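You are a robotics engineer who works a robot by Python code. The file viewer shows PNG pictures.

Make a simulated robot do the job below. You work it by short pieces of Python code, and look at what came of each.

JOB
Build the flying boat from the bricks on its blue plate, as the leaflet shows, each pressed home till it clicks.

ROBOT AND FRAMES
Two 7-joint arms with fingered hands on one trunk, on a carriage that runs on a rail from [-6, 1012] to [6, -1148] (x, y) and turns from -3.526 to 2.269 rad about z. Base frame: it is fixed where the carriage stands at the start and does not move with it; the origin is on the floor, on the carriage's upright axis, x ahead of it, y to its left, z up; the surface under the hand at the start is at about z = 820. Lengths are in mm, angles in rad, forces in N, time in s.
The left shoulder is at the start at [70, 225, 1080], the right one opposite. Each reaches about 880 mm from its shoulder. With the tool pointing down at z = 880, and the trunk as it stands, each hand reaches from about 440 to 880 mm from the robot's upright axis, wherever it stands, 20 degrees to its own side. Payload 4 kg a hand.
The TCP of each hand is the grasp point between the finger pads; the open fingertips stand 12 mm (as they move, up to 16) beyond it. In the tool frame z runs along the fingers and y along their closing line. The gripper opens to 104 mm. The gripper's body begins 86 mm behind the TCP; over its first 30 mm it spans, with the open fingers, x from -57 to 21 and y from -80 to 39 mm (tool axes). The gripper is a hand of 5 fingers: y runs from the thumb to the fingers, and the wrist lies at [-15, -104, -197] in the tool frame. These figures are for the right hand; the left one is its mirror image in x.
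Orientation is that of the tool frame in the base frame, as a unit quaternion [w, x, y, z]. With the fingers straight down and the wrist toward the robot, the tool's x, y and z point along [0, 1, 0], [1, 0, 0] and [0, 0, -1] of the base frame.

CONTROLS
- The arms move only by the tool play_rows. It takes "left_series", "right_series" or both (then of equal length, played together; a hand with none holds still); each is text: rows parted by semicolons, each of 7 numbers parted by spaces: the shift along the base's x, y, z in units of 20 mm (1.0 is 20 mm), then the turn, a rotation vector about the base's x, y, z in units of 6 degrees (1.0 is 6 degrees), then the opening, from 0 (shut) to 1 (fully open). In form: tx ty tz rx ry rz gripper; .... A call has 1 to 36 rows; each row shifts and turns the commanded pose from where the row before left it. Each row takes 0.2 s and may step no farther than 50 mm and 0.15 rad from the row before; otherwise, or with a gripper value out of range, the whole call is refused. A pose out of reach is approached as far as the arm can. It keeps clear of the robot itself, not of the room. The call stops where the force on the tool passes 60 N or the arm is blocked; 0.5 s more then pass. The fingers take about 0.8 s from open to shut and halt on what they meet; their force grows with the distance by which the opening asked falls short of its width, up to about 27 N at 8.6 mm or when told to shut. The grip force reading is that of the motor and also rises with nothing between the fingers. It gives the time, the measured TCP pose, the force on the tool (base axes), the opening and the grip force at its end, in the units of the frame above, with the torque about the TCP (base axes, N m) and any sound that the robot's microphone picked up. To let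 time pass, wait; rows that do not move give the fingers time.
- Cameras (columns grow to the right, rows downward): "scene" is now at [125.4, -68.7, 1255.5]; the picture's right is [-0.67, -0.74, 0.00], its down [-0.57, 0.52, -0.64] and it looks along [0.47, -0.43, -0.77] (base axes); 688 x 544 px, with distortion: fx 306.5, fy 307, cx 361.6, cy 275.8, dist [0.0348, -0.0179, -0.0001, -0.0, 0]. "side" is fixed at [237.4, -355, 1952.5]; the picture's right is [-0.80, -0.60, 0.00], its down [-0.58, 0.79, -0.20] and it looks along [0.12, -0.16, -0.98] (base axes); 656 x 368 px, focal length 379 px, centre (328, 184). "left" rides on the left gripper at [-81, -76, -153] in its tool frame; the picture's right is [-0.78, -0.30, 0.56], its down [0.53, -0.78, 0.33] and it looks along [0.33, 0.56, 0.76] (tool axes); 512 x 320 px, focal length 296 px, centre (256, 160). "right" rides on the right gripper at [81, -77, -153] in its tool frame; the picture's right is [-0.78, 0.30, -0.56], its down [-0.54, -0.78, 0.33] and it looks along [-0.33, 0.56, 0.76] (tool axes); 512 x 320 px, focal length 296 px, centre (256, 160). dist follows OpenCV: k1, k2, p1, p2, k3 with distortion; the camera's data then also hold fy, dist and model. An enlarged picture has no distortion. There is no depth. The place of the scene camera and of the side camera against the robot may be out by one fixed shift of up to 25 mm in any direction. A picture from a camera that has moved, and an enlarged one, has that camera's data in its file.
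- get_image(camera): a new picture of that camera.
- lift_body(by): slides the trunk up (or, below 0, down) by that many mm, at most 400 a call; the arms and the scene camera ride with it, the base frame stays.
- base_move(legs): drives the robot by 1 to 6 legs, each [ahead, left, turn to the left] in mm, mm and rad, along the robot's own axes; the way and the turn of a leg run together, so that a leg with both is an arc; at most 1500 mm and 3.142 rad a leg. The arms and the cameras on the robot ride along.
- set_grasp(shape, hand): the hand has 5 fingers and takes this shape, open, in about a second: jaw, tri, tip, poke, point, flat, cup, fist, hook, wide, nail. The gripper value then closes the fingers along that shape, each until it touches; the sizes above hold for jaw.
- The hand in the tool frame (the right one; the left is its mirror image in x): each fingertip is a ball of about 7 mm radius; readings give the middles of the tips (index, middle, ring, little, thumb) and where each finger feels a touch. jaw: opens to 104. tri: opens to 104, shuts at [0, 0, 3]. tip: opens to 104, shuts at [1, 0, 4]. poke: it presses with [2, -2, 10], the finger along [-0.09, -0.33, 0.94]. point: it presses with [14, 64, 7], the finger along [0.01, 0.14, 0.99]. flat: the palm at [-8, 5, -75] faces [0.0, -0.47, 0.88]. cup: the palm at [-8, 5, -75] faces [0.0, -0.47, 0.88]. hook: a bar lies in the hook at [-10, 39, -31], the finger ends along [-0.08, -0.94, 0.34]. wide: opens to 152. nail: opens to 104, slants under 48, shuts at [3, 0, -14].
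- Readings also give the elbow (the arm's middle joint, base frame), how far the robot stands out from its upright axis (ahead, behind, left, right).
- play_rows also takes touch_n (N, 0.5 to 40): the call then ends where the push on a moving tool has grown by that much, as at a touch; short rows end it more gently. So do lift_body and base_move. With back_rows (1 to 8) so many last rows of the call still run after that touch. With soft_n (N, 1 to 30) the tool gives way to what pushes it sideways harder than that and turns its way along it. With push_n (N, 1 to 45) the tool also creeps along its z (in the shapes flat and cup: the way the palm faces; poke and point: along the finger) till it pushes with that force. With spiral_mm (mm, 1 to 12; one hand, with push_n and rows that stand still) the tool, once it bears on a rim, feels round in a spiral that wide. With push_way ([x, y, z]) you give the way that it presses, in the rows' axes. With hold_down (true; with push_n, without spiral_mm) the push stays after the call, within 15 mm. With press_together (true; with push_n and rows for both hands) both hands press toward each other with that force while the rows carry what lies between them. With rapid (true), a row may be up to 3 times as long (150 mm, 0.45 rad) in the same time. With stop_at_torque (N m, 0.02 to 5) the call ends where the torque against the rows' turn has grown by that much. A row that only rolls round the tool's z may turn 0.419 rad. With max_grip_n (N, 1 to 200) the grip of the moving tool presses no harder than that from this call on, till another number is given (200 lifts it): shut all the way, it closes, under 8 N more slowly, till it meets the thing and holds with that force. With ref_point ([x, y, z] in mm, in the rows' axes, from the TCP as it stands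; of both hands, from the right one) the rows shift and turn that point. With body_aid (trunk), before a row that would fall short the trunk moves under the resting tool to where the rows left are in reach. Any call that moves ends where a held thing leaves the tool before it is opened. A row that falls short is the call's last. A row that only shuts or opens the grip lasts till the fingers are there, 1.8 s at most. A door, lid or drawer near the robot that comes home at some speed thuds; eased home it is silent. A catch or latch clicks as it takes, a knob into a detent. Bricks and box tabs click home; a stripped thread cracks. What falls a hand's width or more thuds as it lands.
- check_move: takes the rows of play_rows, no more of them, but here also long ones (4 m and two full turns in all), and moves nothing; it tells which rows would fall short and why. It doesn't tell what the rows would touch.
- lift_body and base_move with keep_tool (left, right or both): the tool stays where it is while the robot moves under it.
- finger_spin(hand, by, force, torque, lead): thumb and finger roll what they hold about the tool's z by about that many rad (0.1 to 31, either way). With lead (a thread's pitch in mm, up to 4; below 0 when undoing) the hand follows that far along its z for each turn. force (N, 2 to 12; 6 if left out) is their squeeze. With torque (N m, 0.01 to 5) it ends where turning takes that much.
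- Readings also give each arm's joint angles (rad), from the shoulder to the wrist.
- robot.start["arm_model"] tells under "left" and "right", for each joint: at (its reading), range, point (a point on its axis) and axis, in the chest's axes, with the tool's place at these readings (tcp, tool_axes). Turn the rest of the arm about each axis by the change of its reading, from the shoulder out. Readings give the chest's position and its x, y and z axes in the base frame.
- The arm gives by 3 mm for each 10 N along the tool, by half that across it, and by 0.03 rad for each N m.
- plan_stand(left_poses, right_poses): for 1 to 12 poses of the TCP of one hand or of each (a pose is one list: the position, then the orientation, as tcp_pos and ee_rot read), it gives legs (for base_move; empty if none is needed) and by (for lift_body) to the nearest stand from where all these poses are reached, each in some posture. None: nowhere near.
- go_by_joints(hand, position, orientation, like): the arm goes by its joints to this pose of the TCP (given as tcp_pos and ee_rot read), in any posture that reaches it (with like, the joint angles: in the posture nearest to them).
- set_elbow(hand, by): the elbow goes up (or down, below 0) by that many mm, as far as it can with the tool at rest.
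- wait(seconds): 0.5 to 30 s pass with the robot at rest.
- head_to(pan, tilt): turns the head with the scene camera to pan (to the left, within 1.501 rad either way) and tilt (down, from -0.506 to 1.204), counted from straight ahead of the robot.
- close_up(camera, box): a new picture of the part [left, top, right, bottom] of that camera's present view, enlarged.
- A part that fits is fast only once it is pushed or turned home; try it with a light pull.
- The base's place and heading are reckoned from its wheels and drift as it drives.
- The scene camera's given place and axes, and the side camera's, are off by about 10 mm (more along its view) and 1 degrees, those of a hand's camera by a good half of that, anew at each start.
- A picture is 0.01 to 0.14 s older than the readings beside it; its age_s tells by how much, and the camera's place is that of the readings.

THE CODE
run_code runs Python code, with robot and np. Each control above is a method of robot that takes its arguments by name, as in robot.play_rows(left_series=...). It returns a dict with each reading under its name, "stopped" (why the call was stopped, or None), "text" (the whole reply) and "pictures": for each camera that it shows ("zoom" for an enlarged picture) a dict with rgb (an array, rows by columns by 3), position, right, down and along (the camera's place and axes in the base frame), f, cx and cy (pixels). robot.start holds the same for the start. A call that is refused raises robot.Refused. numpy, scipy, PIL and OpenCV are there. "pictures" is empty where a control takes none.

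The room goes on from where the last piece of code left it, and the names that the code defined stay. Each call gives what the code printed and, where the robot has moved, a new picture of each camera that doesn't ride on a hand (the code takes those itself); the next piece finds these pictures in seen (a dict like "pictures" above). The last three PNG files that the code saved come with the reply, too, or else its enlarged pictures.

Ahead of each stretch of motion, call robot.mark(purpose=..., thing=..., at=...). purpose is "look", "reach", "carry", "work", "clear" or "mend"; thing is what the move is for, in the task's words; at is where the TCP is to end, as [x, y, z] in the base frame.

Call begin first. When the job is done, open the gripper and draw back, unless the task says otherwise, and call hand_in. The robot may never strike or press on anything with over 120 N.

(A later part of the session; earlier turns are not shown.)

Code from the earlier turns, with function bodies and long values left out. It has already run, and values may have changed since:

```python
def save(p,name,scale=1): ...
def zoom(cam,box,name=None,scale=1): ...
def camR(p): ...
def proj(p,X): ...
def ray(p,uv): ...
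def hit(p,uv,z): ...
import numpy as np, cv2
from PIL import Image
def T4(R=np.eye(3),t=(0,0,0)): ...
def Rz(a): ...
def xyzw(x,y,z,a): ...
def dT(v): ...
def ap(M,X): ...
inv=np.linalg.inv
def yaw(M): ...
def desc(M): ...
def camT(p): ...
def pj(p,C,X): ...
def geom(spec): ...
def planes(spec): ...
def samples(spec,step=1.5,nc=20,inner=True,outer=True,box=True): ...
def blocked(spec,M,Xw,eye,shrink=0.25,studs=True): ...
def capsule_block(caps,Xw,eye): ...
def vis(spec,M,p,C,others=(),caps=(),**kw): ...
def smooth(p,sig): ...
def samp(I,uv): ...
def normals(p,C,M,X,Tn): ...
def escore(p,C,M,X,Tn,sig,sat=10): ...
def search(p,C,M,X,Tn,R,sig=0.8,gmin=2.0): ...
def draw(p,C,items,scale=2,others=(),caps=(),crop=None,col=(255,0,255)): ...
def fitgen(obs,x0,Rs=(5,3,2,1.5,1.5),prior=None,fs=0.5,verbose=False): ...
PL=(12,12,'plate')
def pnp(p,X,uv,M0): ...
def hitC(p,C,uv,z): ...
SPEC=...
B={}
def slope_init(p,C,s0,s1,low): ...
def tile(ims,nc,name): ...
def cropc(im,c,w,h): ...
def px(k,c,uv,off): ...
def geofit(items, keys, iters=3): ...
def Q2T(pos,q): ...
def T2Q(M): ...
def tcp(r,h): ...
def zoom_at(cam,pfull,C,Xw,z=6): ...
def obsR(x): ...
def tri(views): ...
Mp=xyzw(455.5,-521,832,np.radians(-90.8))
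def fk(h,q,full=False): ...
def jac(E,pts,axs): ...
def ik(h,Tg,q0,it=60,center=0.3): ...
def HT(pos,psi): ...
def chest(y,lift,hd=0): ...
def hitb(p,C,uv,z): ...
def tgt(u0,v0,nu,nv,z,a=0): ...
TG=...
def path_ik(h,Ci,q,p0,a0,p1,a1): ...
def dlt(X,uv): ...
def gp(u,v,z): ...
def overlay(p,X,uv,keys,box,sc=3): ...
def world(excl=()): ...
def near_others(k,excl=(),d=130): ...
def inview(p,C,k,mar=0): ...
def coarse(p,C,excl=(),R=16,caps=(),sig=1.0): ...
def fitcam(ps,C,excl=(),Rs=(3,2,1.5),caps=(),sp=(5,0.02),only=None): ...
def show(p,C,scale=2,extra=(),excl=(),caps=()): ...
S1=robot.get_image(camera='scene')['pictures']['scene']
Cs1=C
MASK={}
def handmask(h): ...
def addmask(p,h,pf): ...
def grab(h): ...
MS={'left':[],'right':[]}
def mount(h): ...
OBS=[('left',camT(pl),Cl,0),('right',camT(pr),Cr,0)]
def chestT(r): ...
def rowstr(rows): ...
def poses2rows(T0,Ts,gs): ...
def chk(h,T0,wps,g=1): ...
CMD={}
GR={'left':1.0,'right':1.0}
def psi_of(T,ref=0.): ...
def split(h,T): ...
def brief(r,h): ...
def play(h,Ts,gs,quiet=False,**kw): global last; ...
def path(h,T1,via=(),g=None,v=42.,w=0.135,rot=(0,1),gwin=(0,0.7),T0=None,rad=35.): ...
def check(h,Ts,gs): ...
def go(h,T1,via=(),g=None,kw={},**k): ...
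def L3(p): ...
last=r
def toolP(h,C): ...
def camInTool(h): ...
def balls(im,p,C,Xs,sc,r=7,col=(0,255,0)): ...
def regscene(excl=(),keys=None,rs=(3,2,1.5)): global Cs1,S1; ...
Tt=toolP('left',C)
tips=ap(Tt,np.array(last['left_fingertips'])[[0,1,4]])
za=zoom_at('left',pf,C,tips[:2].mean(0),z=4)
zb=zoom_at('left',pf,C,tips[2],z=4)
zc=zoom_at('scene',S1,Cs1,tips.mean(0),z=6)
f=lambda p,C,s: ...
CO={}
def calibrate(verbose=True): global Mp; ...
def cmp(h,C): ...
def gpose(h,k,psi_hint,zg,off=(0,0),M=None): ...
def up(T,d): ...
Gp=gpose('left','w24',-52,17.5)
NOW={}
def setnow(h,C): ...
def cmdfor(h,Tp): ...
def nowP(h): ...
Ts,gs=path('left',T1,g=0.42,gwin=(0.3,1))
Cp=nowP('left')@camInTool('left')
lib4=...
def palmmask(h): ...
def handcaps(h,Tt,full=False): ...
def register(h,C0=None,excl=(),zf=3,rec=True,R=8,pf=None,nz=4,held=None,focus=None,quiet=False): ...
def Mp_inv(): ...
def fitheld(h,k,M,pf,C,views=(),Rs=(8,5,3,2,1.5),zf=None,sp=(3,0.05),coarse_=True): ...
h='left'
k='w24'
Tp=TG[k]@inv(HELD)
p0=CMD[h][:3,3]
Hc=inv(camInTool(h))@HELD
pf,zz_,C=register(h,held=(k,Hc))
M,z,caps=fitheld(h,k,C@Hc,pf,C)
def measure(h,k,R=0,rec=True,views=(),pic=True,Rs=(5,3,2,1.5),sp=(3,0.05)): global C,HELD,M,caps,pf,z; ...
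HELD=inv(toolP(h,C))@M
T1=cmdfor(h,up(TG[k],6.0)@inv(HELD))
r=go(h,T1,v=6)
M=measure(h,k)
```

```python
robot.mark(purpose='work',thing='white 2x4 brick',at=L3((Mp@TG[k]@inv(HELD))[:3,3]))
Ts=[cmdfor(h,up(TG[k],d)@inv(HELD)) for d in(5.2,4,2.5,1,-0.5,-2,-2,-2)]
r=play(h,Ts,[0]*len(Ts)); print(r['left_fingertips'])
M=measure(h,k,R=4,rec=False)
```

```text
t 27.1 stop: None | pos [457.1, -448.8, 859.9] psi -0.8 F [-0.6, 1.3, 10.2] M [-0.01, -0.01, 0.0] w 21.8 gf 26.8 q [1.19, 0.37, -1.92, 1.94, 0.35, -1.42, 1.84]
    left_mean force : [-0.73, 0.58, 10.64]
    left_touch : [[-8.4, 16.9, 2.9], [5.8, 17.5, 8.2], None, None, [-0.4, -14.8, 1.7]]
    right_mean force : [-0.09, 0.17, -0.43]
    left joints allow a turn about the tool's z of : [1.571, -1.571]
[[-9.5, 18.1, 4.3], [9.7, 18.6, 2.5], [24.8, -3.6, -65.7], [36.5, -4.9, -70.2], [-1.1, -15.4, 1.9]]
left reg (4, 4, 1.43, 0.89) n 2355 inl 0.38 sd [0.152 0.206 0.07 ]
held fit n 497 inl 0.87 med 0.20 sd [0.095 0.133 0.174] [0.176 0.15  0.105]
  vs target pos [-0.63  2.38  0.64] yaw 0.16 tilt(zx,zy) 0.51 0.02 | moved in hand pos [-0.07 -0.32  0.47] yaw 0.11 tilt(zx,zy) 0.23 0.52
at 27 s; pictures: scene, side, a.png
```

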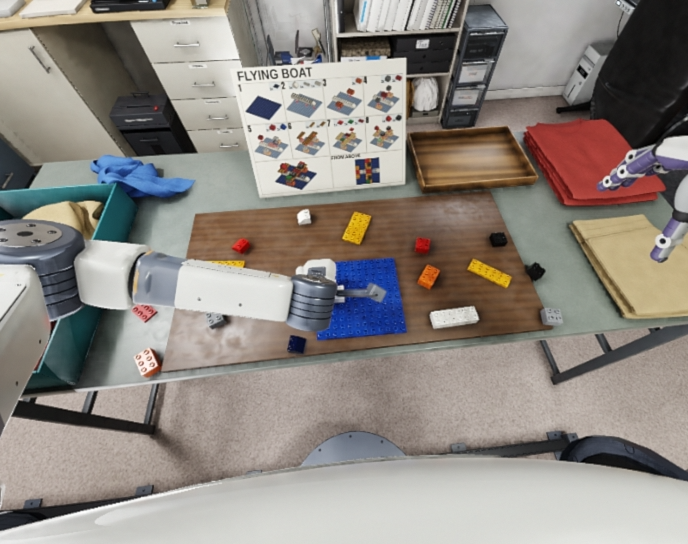

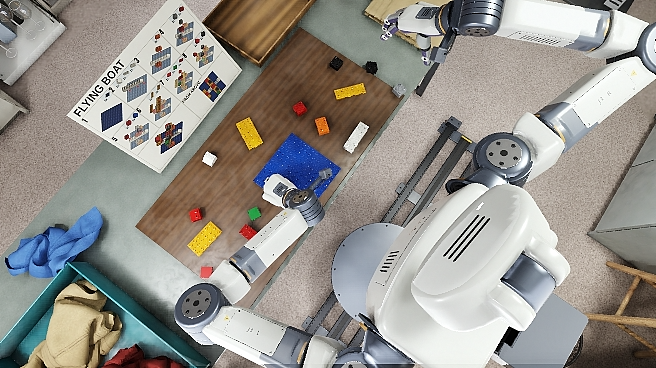

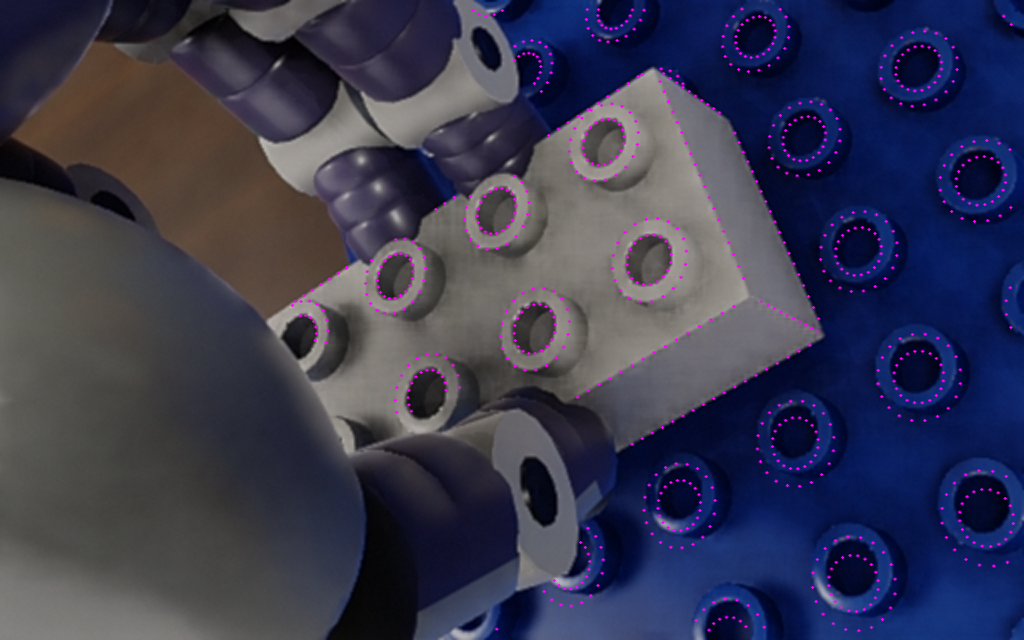

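```python
def scan3(h,pf,C,held=None,xy=(-1.5,0,1.5),zs=np.arange(-2,12.1,1.0),excl=()):
    caps=handcaps(h,toolP(h,C))
    if held is not None:
        kk,Hc=held; a,b,hh,_,_=geom(SPEC[kk]); Mh=C@Hc
        caps+=[(ap(Mh,(x,y,z)),14.) for x in np.arange(-a+7.8,a,16) for y in np.arange(-b+7.8,b,16) for z in((7,17) if hh>10 else (5,))]
    XX=[];TT=[]
    for j,s,Mm in world(excl):
        if not inview(pf,C,j): continue
        X,Tn,K=vis(s,Mm,pf,C,near_others(j,excl),caps,step=2,nc=8,outer=False)
        if len(X): XX.append(ap(Mm,X)); TT.append(Tn@Mm[:3,:3].T)
    XX=np.vstack(XX);TT=np.vstack(TT); best=[]
    for dx in xy:
        for dy in xy:
            for dz in zs:
                Cc=C.copy(); Cc[:3,3]+=[dx,dy,dz]; best.append((escore(pf,Cc,np.eye(4),XX,TT,0.8).mean(),dx,dy,dz))
    b=max(best); Cc=C.copy(); Cc[:3,3]+=b[1:]; return Cc,np.round(b,2)
def measure(h,k,rec=False,views=(),pic=True,Rs=(5,3,2,1.5),sp=(3,0.05),zs=np.arange(-2,2.1,1.0),xy=(-2,-1,0,1,2),C0=None):
    global HELD,pf,C,M,z,caps
    if C0 is None: C0=nowP(h)@camInTool(h)
    Hc=inv(camInTool(h))@HELD; pf=grab(h)
    C0,b=scan3(h,pf,C0,(k,Hc),xy=xy,zs=zs); print('scan',b,end=' ')
    pf,zz_,C=register(h,C0=C0,held=(k,Hc),R=0,rec=rec,pf=pf)
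    M,z,caps=fitheld(h,k,C@Hc,pf,C,views=views,Rs=Rs,sp=sp)
    old=HELD; HELD=inv(toolP(h,C))@M; setnow(h,C)
    print('  vs target',desc(inv(TG[k])@M),'| moved in hand',desc(inv(old)@HELD))
    if pic: Image.fromarray(draw(z,C,[(SPEC[k],M)]+[(s,Mm) for j,s,Mm in world() if inview(z,C,j)],caps=caps)).save('a.png')
    return M
M=measure(h,k,C0=TG[k]@inv(HELD)@camInTool(h),zs=np.arange(-1,7,1.))
```

```text
scan [1.67 0.   0.   3.  ] left reg None n 2448 inl 0.72 sd [0.078 0.107 0.042]
held fit n 500 inl 0.87 med 0.19 sd [0.094 0.13  0.173] [0.173 0.146 0.105]
  vs target pos [-0.02  0.19  3.13] yaw 0.06 tilt(zx,zy) 0.04 0.21 | moved in hand pos [ 0.01 -0.02  0.07] yaw -0.02 tilt(zx,zy) -0.01 0.01
at 27 s; pictures: a.png
```

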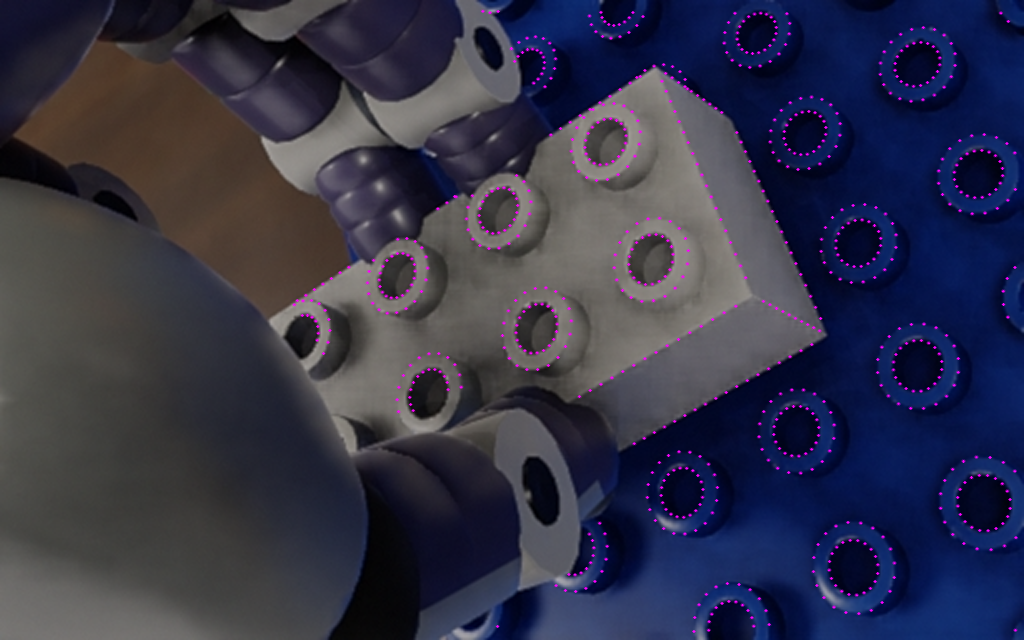

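```python
T0=CMD[h].copy(); Ts=[up(T0,-d) for d in(1.5,3,4.5,6,6,6)]
r=play(h,Ts,[0]*len(Ts)); print(r['left_fingertips'])
M=measure(h,k,C0=TG[k]@inv(HELD)@camInTool(h),zs=np.arange(-3,5,1.))
```

```text
t 28.4 stop: None | pos [455.7, -448.8, 855.7] psi -1.0 F [-0.1, -0.2, 15.1] M [0.0, 0.01, 0.06] w 21.9 gf 27.2 q [1.18, 0.37, -1.92, 1.93, 0.34, -1.42, 1.85]
    left_mean force : [-0.98, 0.17, 15.13]
    left_touch : [[-9.0, 17.2, 2.8], [6.6, 17.3, 8.2], None, None, [0.1, -15.3, 1.7]]
    right_mean force : [0.14, -0.02, 0.04]
    left joints allow a turn about the tool's z of : [1.571, -1.571]
[[-9.5, 18.1, 4.3], [9.7, 18.6, 2.5], [24.8, -3.6, -65.7], [36.5, -4.9, -70.2], [0.4, -15.4, 2.3]]
scan [1.56 1.   0.   0.  ] left reg None n 2374 inl 0.72 sd [0.077 0.102 0.041]
held fit n 500 inl 0.86 med 0.21 sd [0.092 0.131 0.175] [0.173 0.145 0.109]
  vs target pos [-0.06  0.2   0.58] yaw 0.09 tilt(zx,zy) 0.66 0.16 | moved in hand pos [-0.61  0.12  0.41] yaw -0.02 tilt(zx,zy) 0.68 0.13
at 28 s; pictures: scene, side, a.png
```

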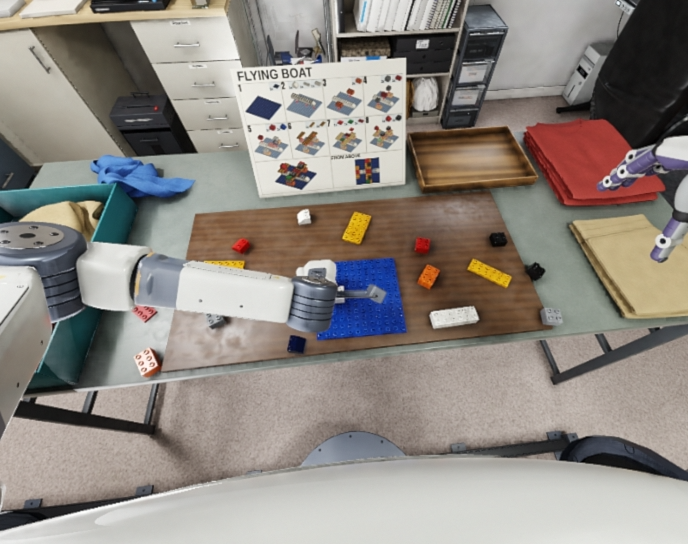

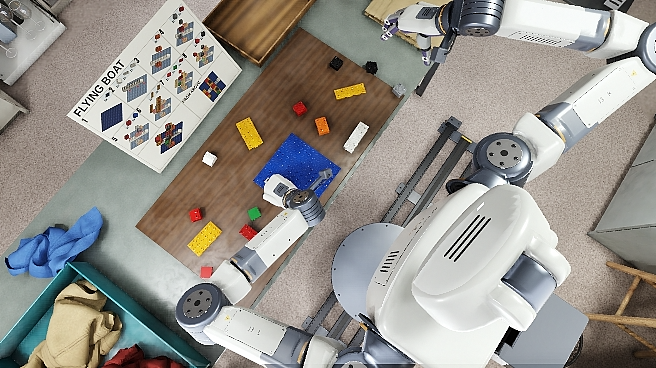

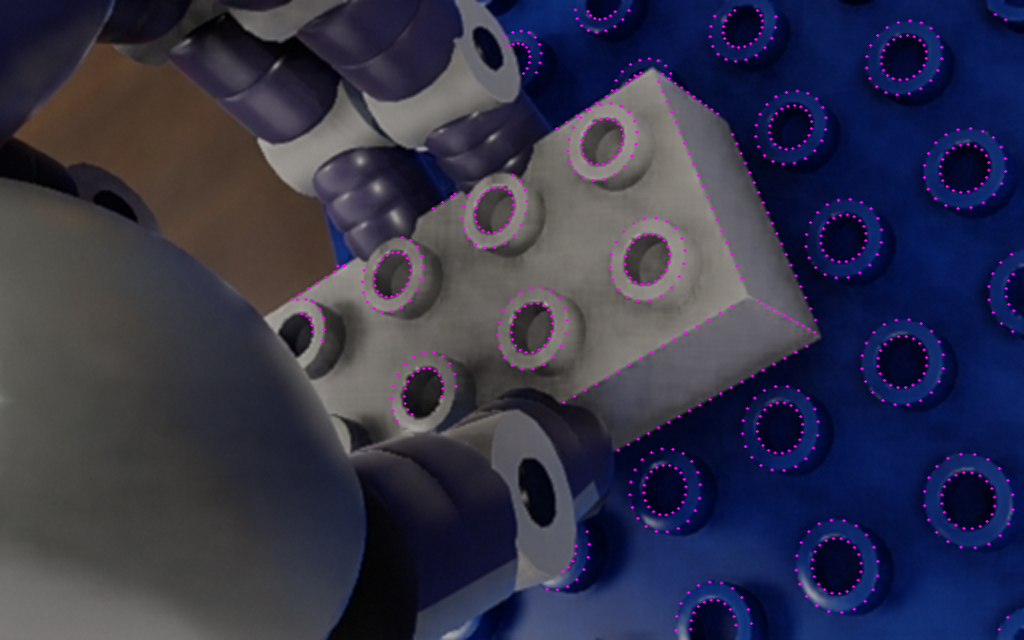

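```python
T0=CMD[h].copy(); Ts=[up(T0,-d) for d in(1.5,3,4,4,4)]
r=play(h,Ts,[0]*len(Ts)); print(r['left_fingertips'])
M=measure(h,k,C0=TG[k]@inv(HELD)@camInTool(h),zs=np.arange(-3,3,1.),pic=False)
```

```text
t 29.5 stop: None | pos [459.0, -448.0, 853.5] psi -0.6 F [-1.3, 3.5, 19.5] M [0.05, -0.25, 0.09] w 20.4 gf 26.4 q [1.17, 0.36, -1.92, 1.92, 0.32, -1.42, 1.85]
    left_mean force : [-1.08, 2.73, 18.85]
    left_touch : [[-8.5, 15.9, 2.4], [8.6, 15.5, 6.7], None, None, None]
    right_mean force : [-0.04, 0.06, 0.24]
    left joints allow a turn about the tool's z of : [1.571, -1.571]
    heard : click
[[-9.8, 16.6, 1.9], [8.6, 17.8, 2.3], [24.8, -3.6, -65.7], [36.5, -4.9, -70.2], [0.3, -17.8, 2.3]]
scan [ 1.47 -1.    2.   -3.  ] left reg None n 2314 inl 0.72 sd [0.078 0.102 0.042]
held fit n 508 inl 0.86 med 0.20 sd [0.092 0.129 0.17 ] [0.161 0.143 0.109]
  vs target pos [-0.03  0.2   0.04] yaw 0.03 tilt(zx,zy) 0.11 0.13 | moved in hand pos [ 0.87 -1.43  2.25] yaw -0.30 tilt(zx,zy) -0.60 0.51
at 30 s; pictures: scene, side, 182_zoom.png, 183_zoom.png, 184_zoom.png
```

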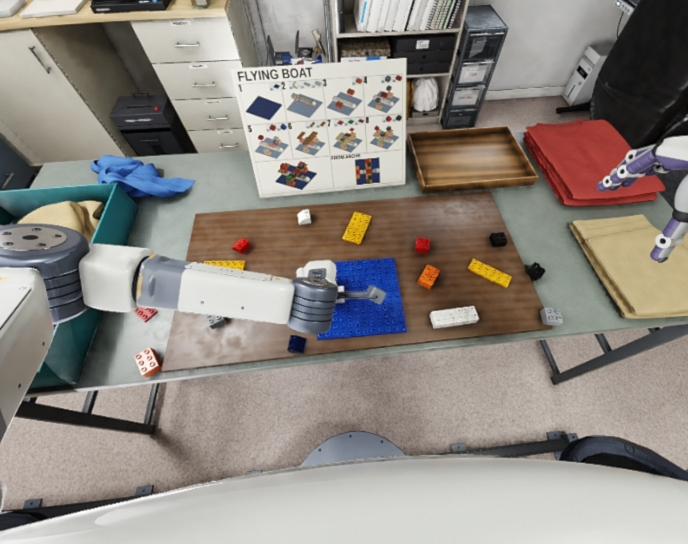

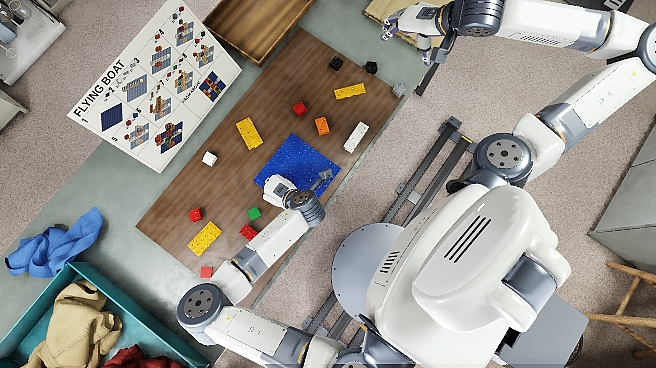

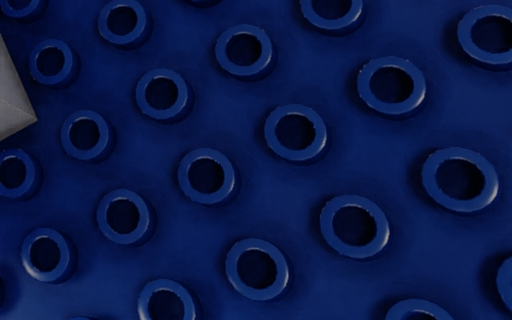

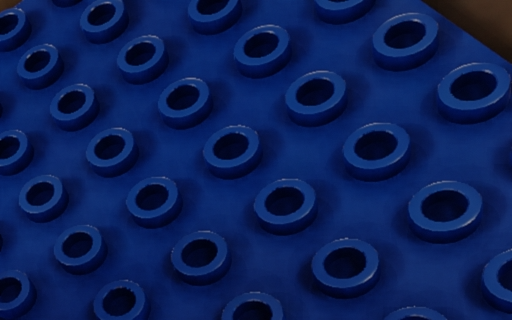

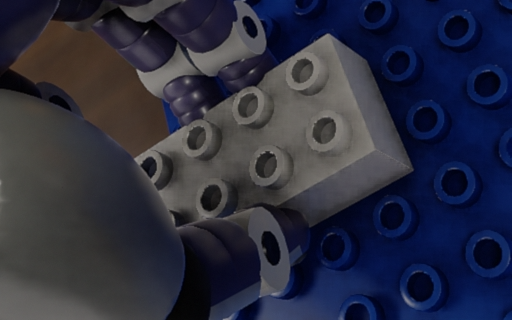

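```python
def ztop(): return max((Mp@B[j])[2,3]+geom(SPEC[j])[2]+4.2 for j in B)
def leave(h,T1,gopen,g=None,zc=None,rot=(0.15,0.95),first=None):
    """unload, open, rise and go on to T1 in one call"""
    Tn=tcp(last,h); F=np.array(last.get(h+'_mean force',last[h+'_force'])); T0=CMD[h].copy()
    Ta=T0.copy(); Ta[2,3]+=max(0,F[2])*0.47 if first is None else first
    pre=[T4(T0[:3,:3],(T0[:3,3]+Ta[:3,3])/2),Ta,Ta]; gpre=[GR[h],GR[h],gopen]
    zc=zc or max(ztop()+35,Ta[2,3]+45); g0=GR[h]; GR[h]=gopen
    via=[[Ta[0,3],Ta[1,3],zc]]+([[T1[0,3],T1[1,3],max(zc,T1[2,3]+25)]] if T1[2,3]<zc+10 else [])
    Ts,gs=path(h,T1,via,g if g is not None else gopen,T0=Ta,rot=rot,gwin=(0.3,0.8),rad=30); GR[h]=g0
    Ts=pre+Ts; gs=gpre+gs
    for i in range(0,len(Ts),36):
        if not check(h,Ts[i:i+36],gs[i:i+36]): raise RuntimeError('short')
        r=play(h,Ts[i:i+36],gs[i:i+36])
        if r['stopped']: raise RuntimeError(r['stopped'])
    NOW.pop(h,None); return r
B[k]=TG[k].copy()
Gp=gpose('left','orA',-147,17.5); T1=up(Mp@Gp,45)
robot.mark(purpose='clear',thing='white 2x4 brick',at=L3(T1[:3,3]))
r=leave('left',T1,0.48,g=0.62)
pf,zz_,C=register('left'); calibrate(); cmp('left',C); setnow('left',C)
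Image.fromarray(show(pf,C)).save('a.png')
```

```text
t 36.2 stop: None | pos [354.9, -77.9, 881.1] psi -147.5 F [0.0, -0.1, 0.0] M [-0.01, 0.02, 0.0] w 62.7 gf 0.0 q [1.5, 1.19, -2.11, 1.65, 2.05, -1.36, -2.32]
    left joints allow a turn about the tool's z of : [1.396, -1.745]
left reg (-2, 0, 1.48, 0.85) n 524 inl 0.81 sd [0.438 0.597 0.276]
Mp pos [ 458.29 -513.78  831.56] yaw -90.82 tilt(zx,zy) 0.00 -0.12 [0.711 0.524 0.806]
L [ 1.072 -2.061  1.484] [ 0.297  0.294 -0.089] [0.613 0.618 0.585] R [-6.141 -8.448 -3.566] [ 0.28  -0.51   0.112] [1.378 1.45  1.186]
rms [0.818 1.021 0.619 0.094 0.226 0.135] last [ 0.006 -0.315 -0.312 -0.025 -0.051 -0.131]
vision-cmd [ 0.089  1.721 -0.769] [0.108 0.206 0.011] reading-cmd [-0.798 -0.329 -1.222]
at 36 s; pictures: scene, side, a.png
```

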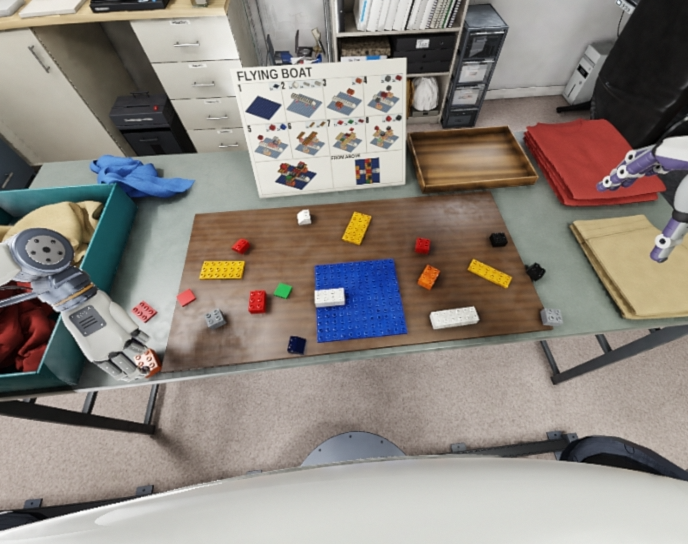

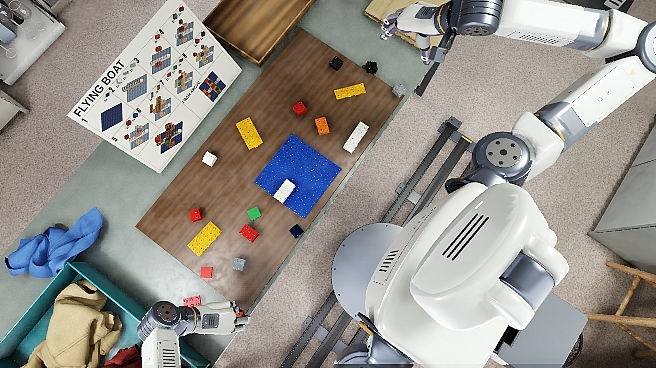

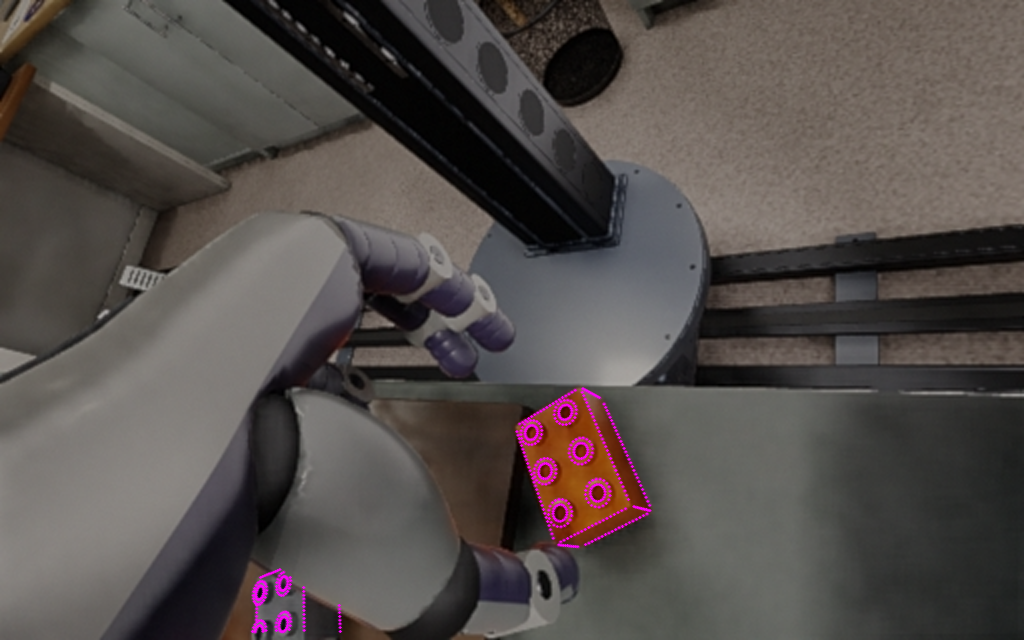

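```python
h='right';k='w26'
Gp=gpose(h,k,3,17.5); T1=up(Mp@Gp,45)
robot.mark(purpose='reach',thing='white 2x6 brick',at=L3((Mp@Gp)[:3,3]))
last=robot.set_grasp(shape='tri',hand='right')
r=go(h,T1,via=[T1[:3,3]+[0,0,70]],g=0.5); print(r['right_fingertips'],r['right_elbow'])
pf,zz_,C=register(h); calibrate(); cmp(h,C); setnow(h,C)
print('tool in brick',desc(inv(B[k])@toolP(h,C)))
regscene(keys=['pl','yA','yB'])
Tt=toolP(h,C); tips=ap(Tt,np.array(last[h+'_fingertips'])[[0,1,4]])
za=zoom_at(h,pf,C,tips[:2].mean(0),z=4); zb=zoom_at(h,pf,C,tips[2],z=4); zc=zoom_at('scene',S1,Cs1,tips.mean(0),z=6)
f=lambda p,C,s:balls((255*(draw(p,C,[],scale=s)/255.)**0.8).astype(np.uint8),p,C,tips,s)
tile([f(za,C,1.5),f(zb,C,1.5)],1,'a.png'); tile([f(zc,Cs1,2)],1,'b.png'); Image.fromarray(show(pf,C,caps=handcaps(h,Tt))).save('c.png')
```

```text
CHECK right hand would fall short: row 4, 5, 6, 7 (row 4: joint 4 at its end (1 is at the shoulder); short by 31.0 mm and 0.0 rad; another posture of the arm reaches the last pose; with body_aid the robot looks for a place from which the rows are in reach)
Traceback (most recent call last):
  File "code34", line 6, in <module>
    r=go(h,T1,via=[T1[:3,3]+[0,0,70]],g=0.5); print(r['right_fingertips'],r['right_elbow'])
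RuntimeError: short
at 37 s; pictures: scene, side
```

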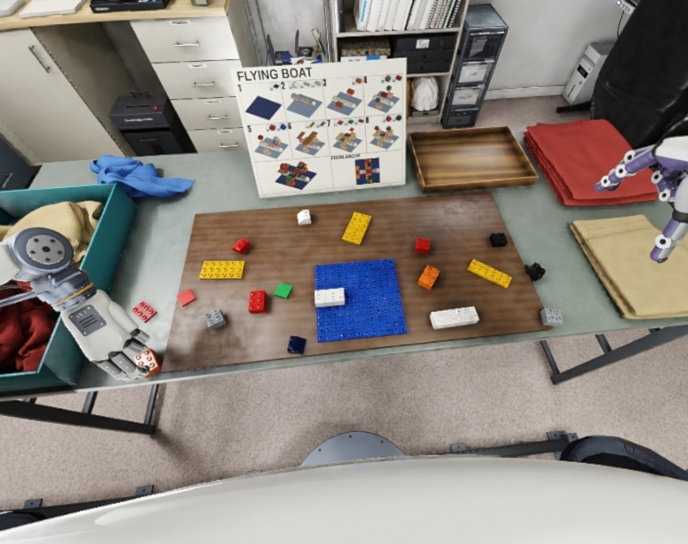

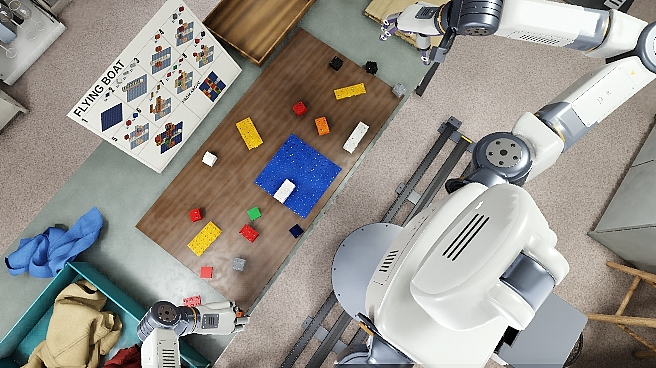

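```python
r=go(h,T1,via=[(395,-845,1010),T1[:3,3]+[0,0,35]],g=0.5,rad=70); print(r['right_fingertips'],r['right_elbow'])
pf,zz_,C=register(h); calibrate(); cmp(h,C); setnow(h,C)
print('tool in brick',desc(inv(B[k])@toolP(h,C)))
regscene(keys=['pl','yA','yB'])
Tt=toolP(h,C); tips=ap(Tt,np.array(last[h+'_fingertips'])[[0,1,4]])
za=zoom_at(h,pf,C,tips[:2].mean(0),z=4); zb=zoom_at(h,pf,C,tips[2],z=4); zc=zoom_at('scene',S1,Cs1,tips.mean(0),z=6)
f=lambda p,C,s:balls((255*(draw(p,C,[],scale=s)/255.)**0.8).astype(np.uint8),p,C,tips,s)
tile([f(za,C,1.5),f(zb,C,1.5)],1,'a.png'); tile([f(zc,Cs1,2)],1,'b.png'); Image.fromarray(show(pf,C,caps=handcaps(h,Tt))).save('c.png')
```

```text
t 39.5 stop: None | pos [382.3, -716.7, 892.1] psi 2.8 F [-0.1, -0.6, -0.9] M [0.0, 0.0, 0.01] w 51.9 gf 0.1 q [0.85, 1.31, -1.59, 2.38, 0.21, -1.05, 1.44]
    right joints allow a turn about the tool's z of : [1.571, -0.698]
[[8.5, 32.6, 4.2], [-9.0, 33.6, 4.0], [-25.1, -7.2, -55.5], [-35.3, -8.0, -62.0], [0.2, -33.8, 3.0]] [155.3, -1007.5, 1205.8]
right reg (-2, 1, 1.75, 1.02) n 2211 inl 0.47 sd [0.173 0.163 0.087]
Mp pos [ 458.22 -513.73  831.53] yaw -90.82 tilt(zx,zy) 0.01 -0.13 [0.705 0.52  0.803]
L [ 1.094 -2.079  1.473] [ 0.292  0.296 -0.083] [0.612 0.615 0.584] R [-4.575 -8.218 -3.2  ] [ 0.316 -0.813  0.283] [1.229 1.094 1.087]
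rms [0.846 0.987 0.632 0.095 0.278 0.187] last [-0.804 -0.025 -0.455 -0.076  0.459 -0.396]
vision-cmd [ 1.023 -1.728 -0.682] [0.733 0.117 0.025] reading-cmd [ 0.198 -1.065 -1.537]
tool in brick pos [ 1.72  1.02 61.88] yaw -179.97 tilt(zx,zy) -0.73 -0.08
scene reg inl 0.46 pos [ -29.8  -311.86  635.2 ] yaw -5.29 tilt(zx,zy) 3.35 28.67
at 39 s; pictures: scene, side, a.png, b.png, c.png
```

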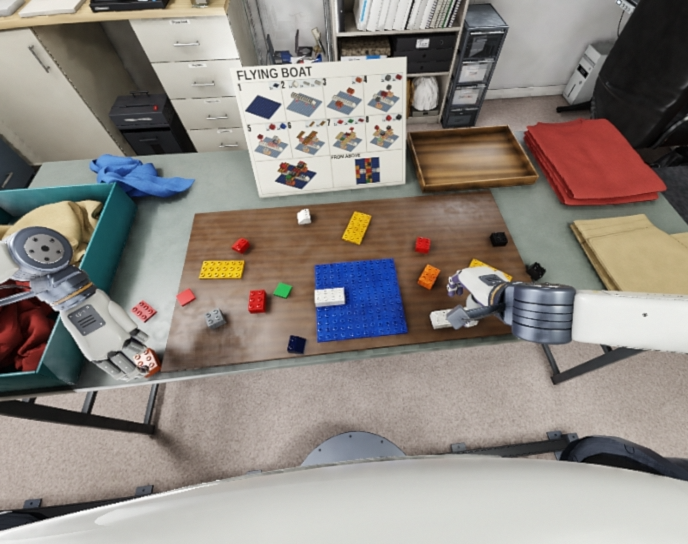

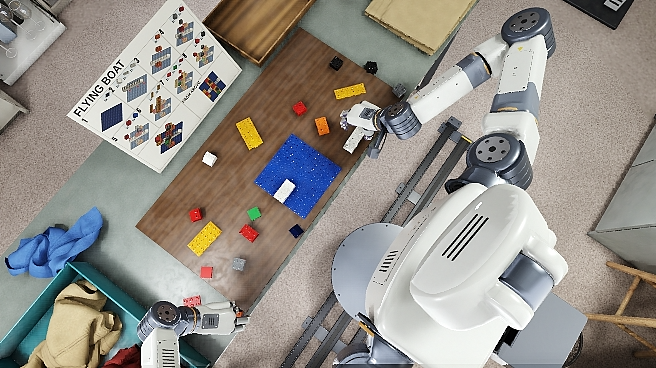

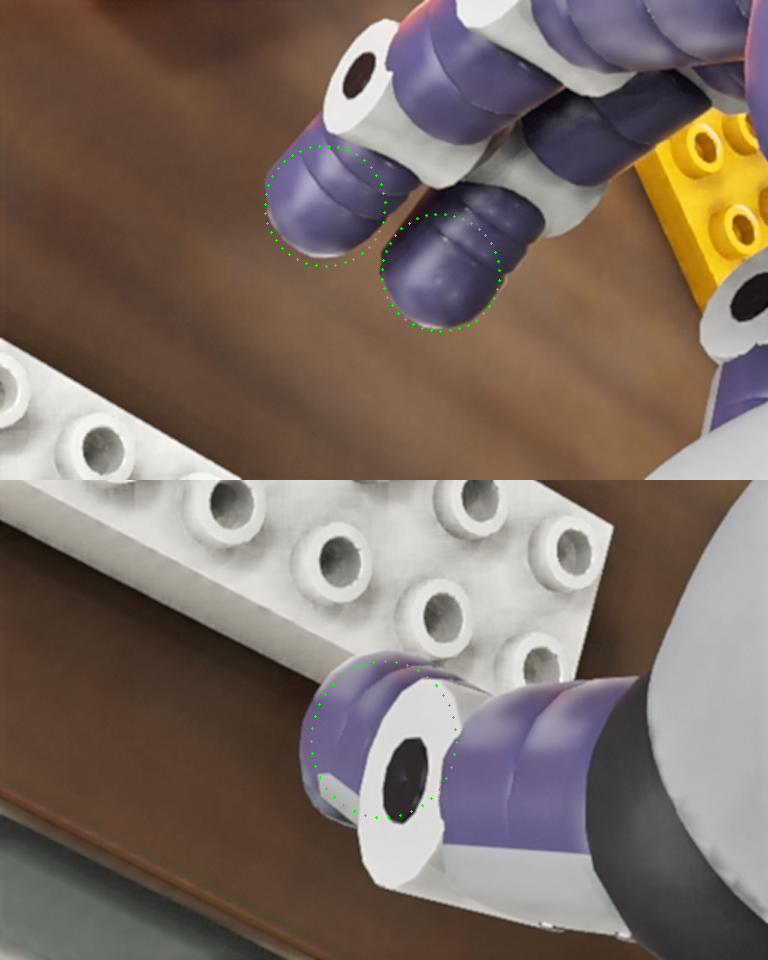

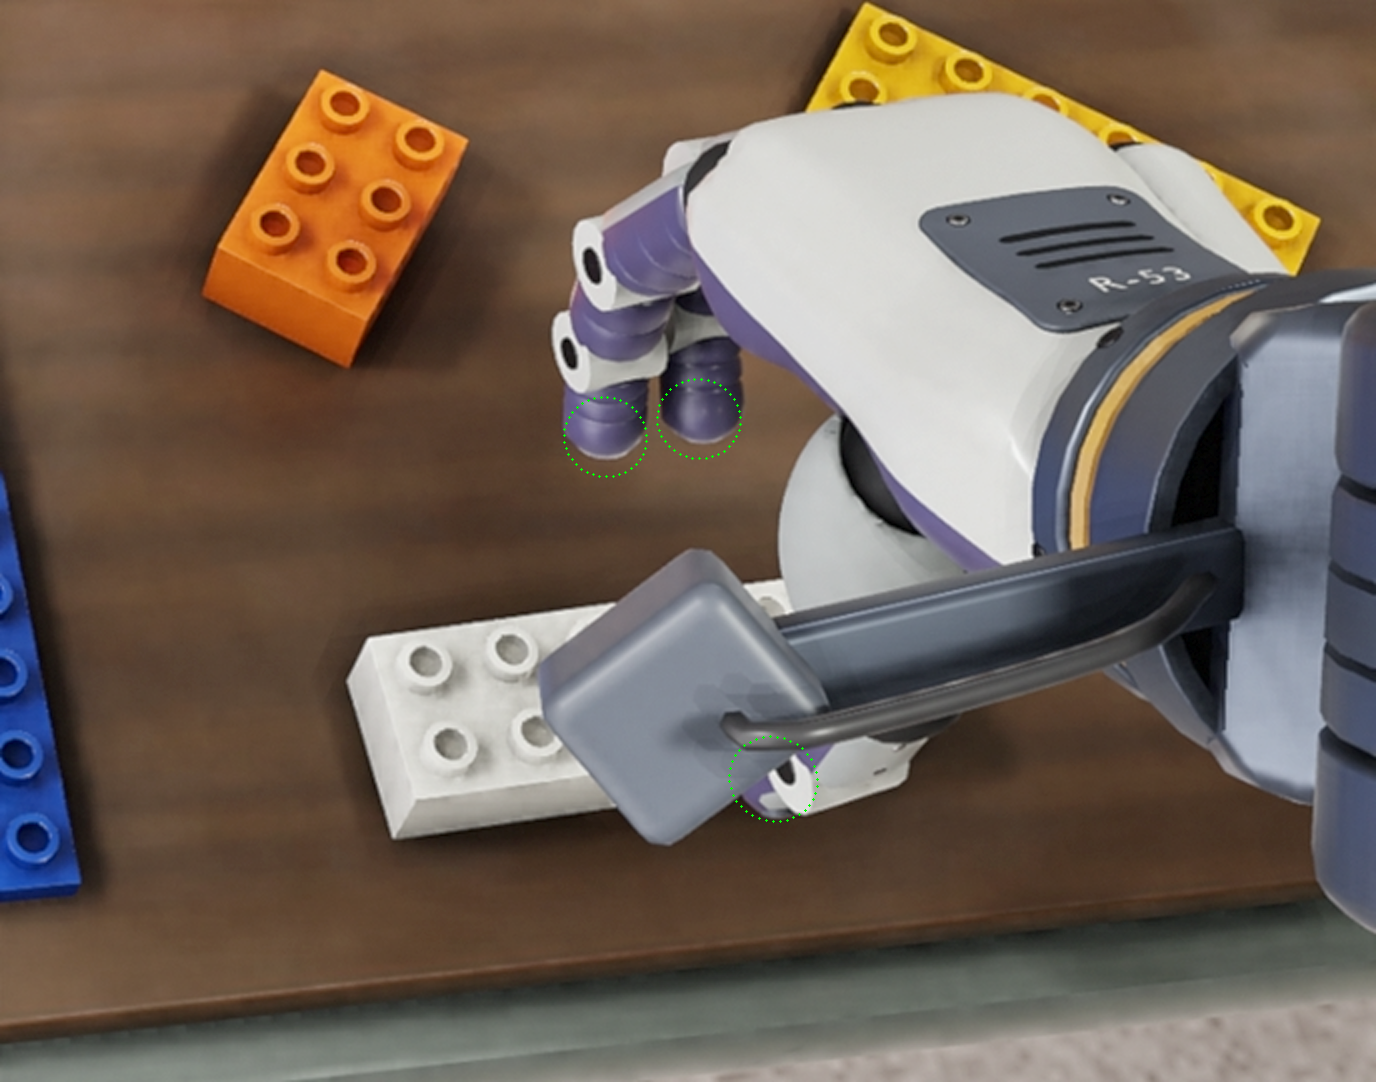

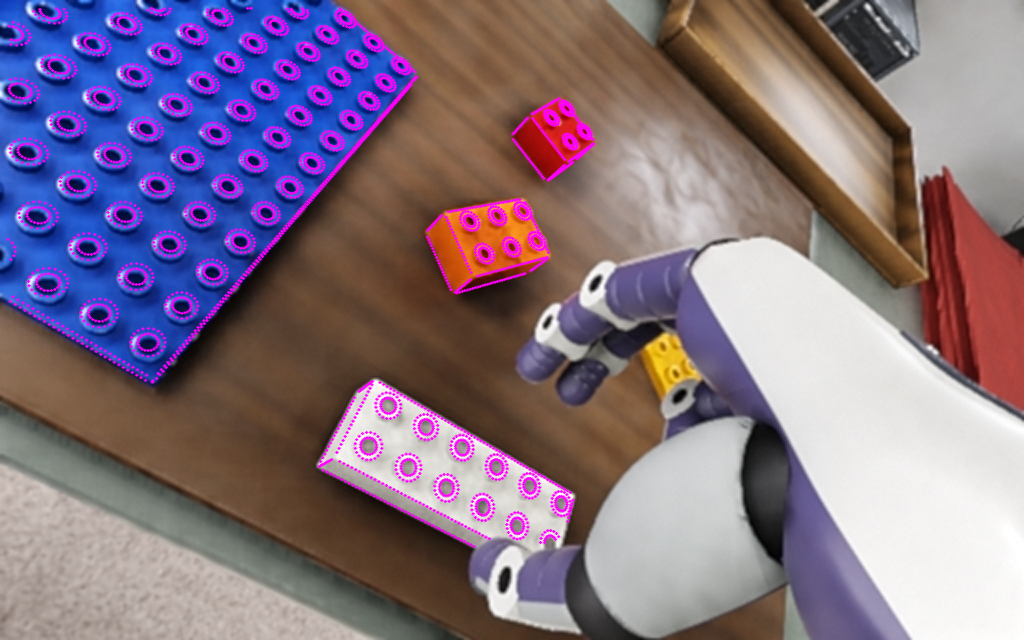

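```python
PLACED=['w24']
def model(): return ['pl']+PLACED
def loose(): return [j for j in B if j not in model()]
def setplate(Mn):
    B['pl']=Mn
    for j in PLACED: B[j]=Mn@TG[j]
def WT(k): return B['pl']@TG[k]
def armcaps():
    o=[]
    for hh in('left','right'):
        Tt=inv(Mp)@tcp(last,hh); o+=handcaps(hh,Tt,True)
        w=ap(Tt,(15 if hh=='left' else -15,-104,-197)); e=ap(inv(Mp),last[hh+'_elbow'])
        o+=[(w+(e-w)*s,62.) for s in np.linspace(0,1,7)]
    return [(c,r+4) for c,r in o]
def visible(j,C,caps):
    return not capsule_block(caps,ap(B[j],[(0,0,10)]),C[:3,3])[0]
def regscene(upd=True,keys=None):
    global Cs1,S1
    S1=robot.get_image(camera='scene')['pictures']['scene']; caps=armcaps()
    ls=[j for j in loose() if visible(j,Cs1,caps) and j not in('bkB','bsl')]
    if len(ls)>=3:
        C,i=fitcam([S1],Cs1,Rs=(2,1.5),caps=caps,only=ls,sp=(2,0.004))
        ls.sort(key=lambda j:B[j][0,3]); ks=list(dict.fromkeys([ls[0],ls[-1],ls[len(ls)//2],ls[len(ls)//4],ls[3*len(ls)//4]]))
        zs_=[zoom_at('scene',S1,C,B[j][:3,3],z=5) for j in ks]
        Cs1,i=fitcam(zs_,C,Rs=(3,2,1.5),caps=caps,only=ls,sp=(2,0.004)); print('scene reg inl %.2f'%i['inl'],desc(Cs1))
    if upd:
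        zp=zoom_at('scene',S1,Cs1,B['pl'][:3,3]+[0,0,15],z=5); P0=B['pl'].copy()
        X,Tn,K=vis(PL,P0,zp,Cs1,near_others('pl'),caps,nc=8,step=2)
        b=max((escore(zp,Cs1,P0@xyzw(dx,dy,0,np.radians(da)),X,Tn,1.0).mean(),dx,dy,da) for dx in np.arange(-5,5.1,1) for dy in np.arange(-5,5.1,1) for da in np.arange(-3,3.1,0.75))
        P1=P0@xyzw(b[1],b[2],0,np.radians(b[3])); oth=[(SPEC[j],P1@TG[j]) for j in PLACED]
        x,i=fitgen(lambda x:[(zp,Cs1,PL,P1@xyzw(x[0],x[1],0,x[2]),oth,caps,dict(nc=8,step=2))],np.zeros(3),Rs=(2,1.5))
        setplate(P1@xyzw(x[0],x[1],0,x[2])); print('plate',desc(B['pl']),'n',i['n'],'inl %.2f'%i['inl']); return zp
Cs1=xyzw(0,0,0,0)@Cs1; Cs1,_=fitcam([S1],Cs1,Rs=(3,2,1.5),caps=armcaps(),only=loose(),sp=(10,0.03)); print(desc(Cs1))
zp=regscene(); Image.fromarray(show(zp,Cs1)).save('a.png')
OBS.pop(); MS[h].pop()
pf,zz_,C=register(h); calibrate(); cmp(h,C); setnow(h,C)
print('tool in brick',desc(inv(B[k])@toolP(h,C)))
```

```text
pos [ -27.5  -315.66  631.37] yaw -5.27 tilt(zx,zy) 3.15 28.99
scene reg inl 0.79 pos [ -27.04 -320.54  627.86] yaw -5.33 tilt(zx,zy) 3.12 29.35
plate pos [-0.18 -3.01  0.  ] yaw 0.82 tilt(zx,zy) 0.00 0.00 n 2599 inl 0.88
right reg (-1, 0, 1.87, 1.05) n 2188 inl 0.73 sd [0.159 0.11  0.07 ]
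Mp pos [ 458.24 -513.76  831.54] yaw -90.82 tilt(zx,zy) 0.01 -0.13 [0.705 0.52  0.803]
L [ 1.084 -2.077  1.479] [ 0.293  0.295 -0.085] [0.612 0.615 0.584] R [-5.262 -8.685 -3.357] [ 0.244 -0.678  0.143] [1.186 1.095 1.082]
rms [0.81  0.961 0.609 0.094 0.229 0.129] last [-0.45   0.117 -0.25   0.07   0.185 -0.056]
vision-cmd [ 0.934 -1.392 -0.405] [0.284 0.173 0.113] reading-cmd [ 0.198 -1.065 -1.537]
tool in brick pos [ 1.36  0.92 62.14] yaw -179.88 tilt(zx,zy) -0.29 -0.16
at 39 s; pictures: a.png
```

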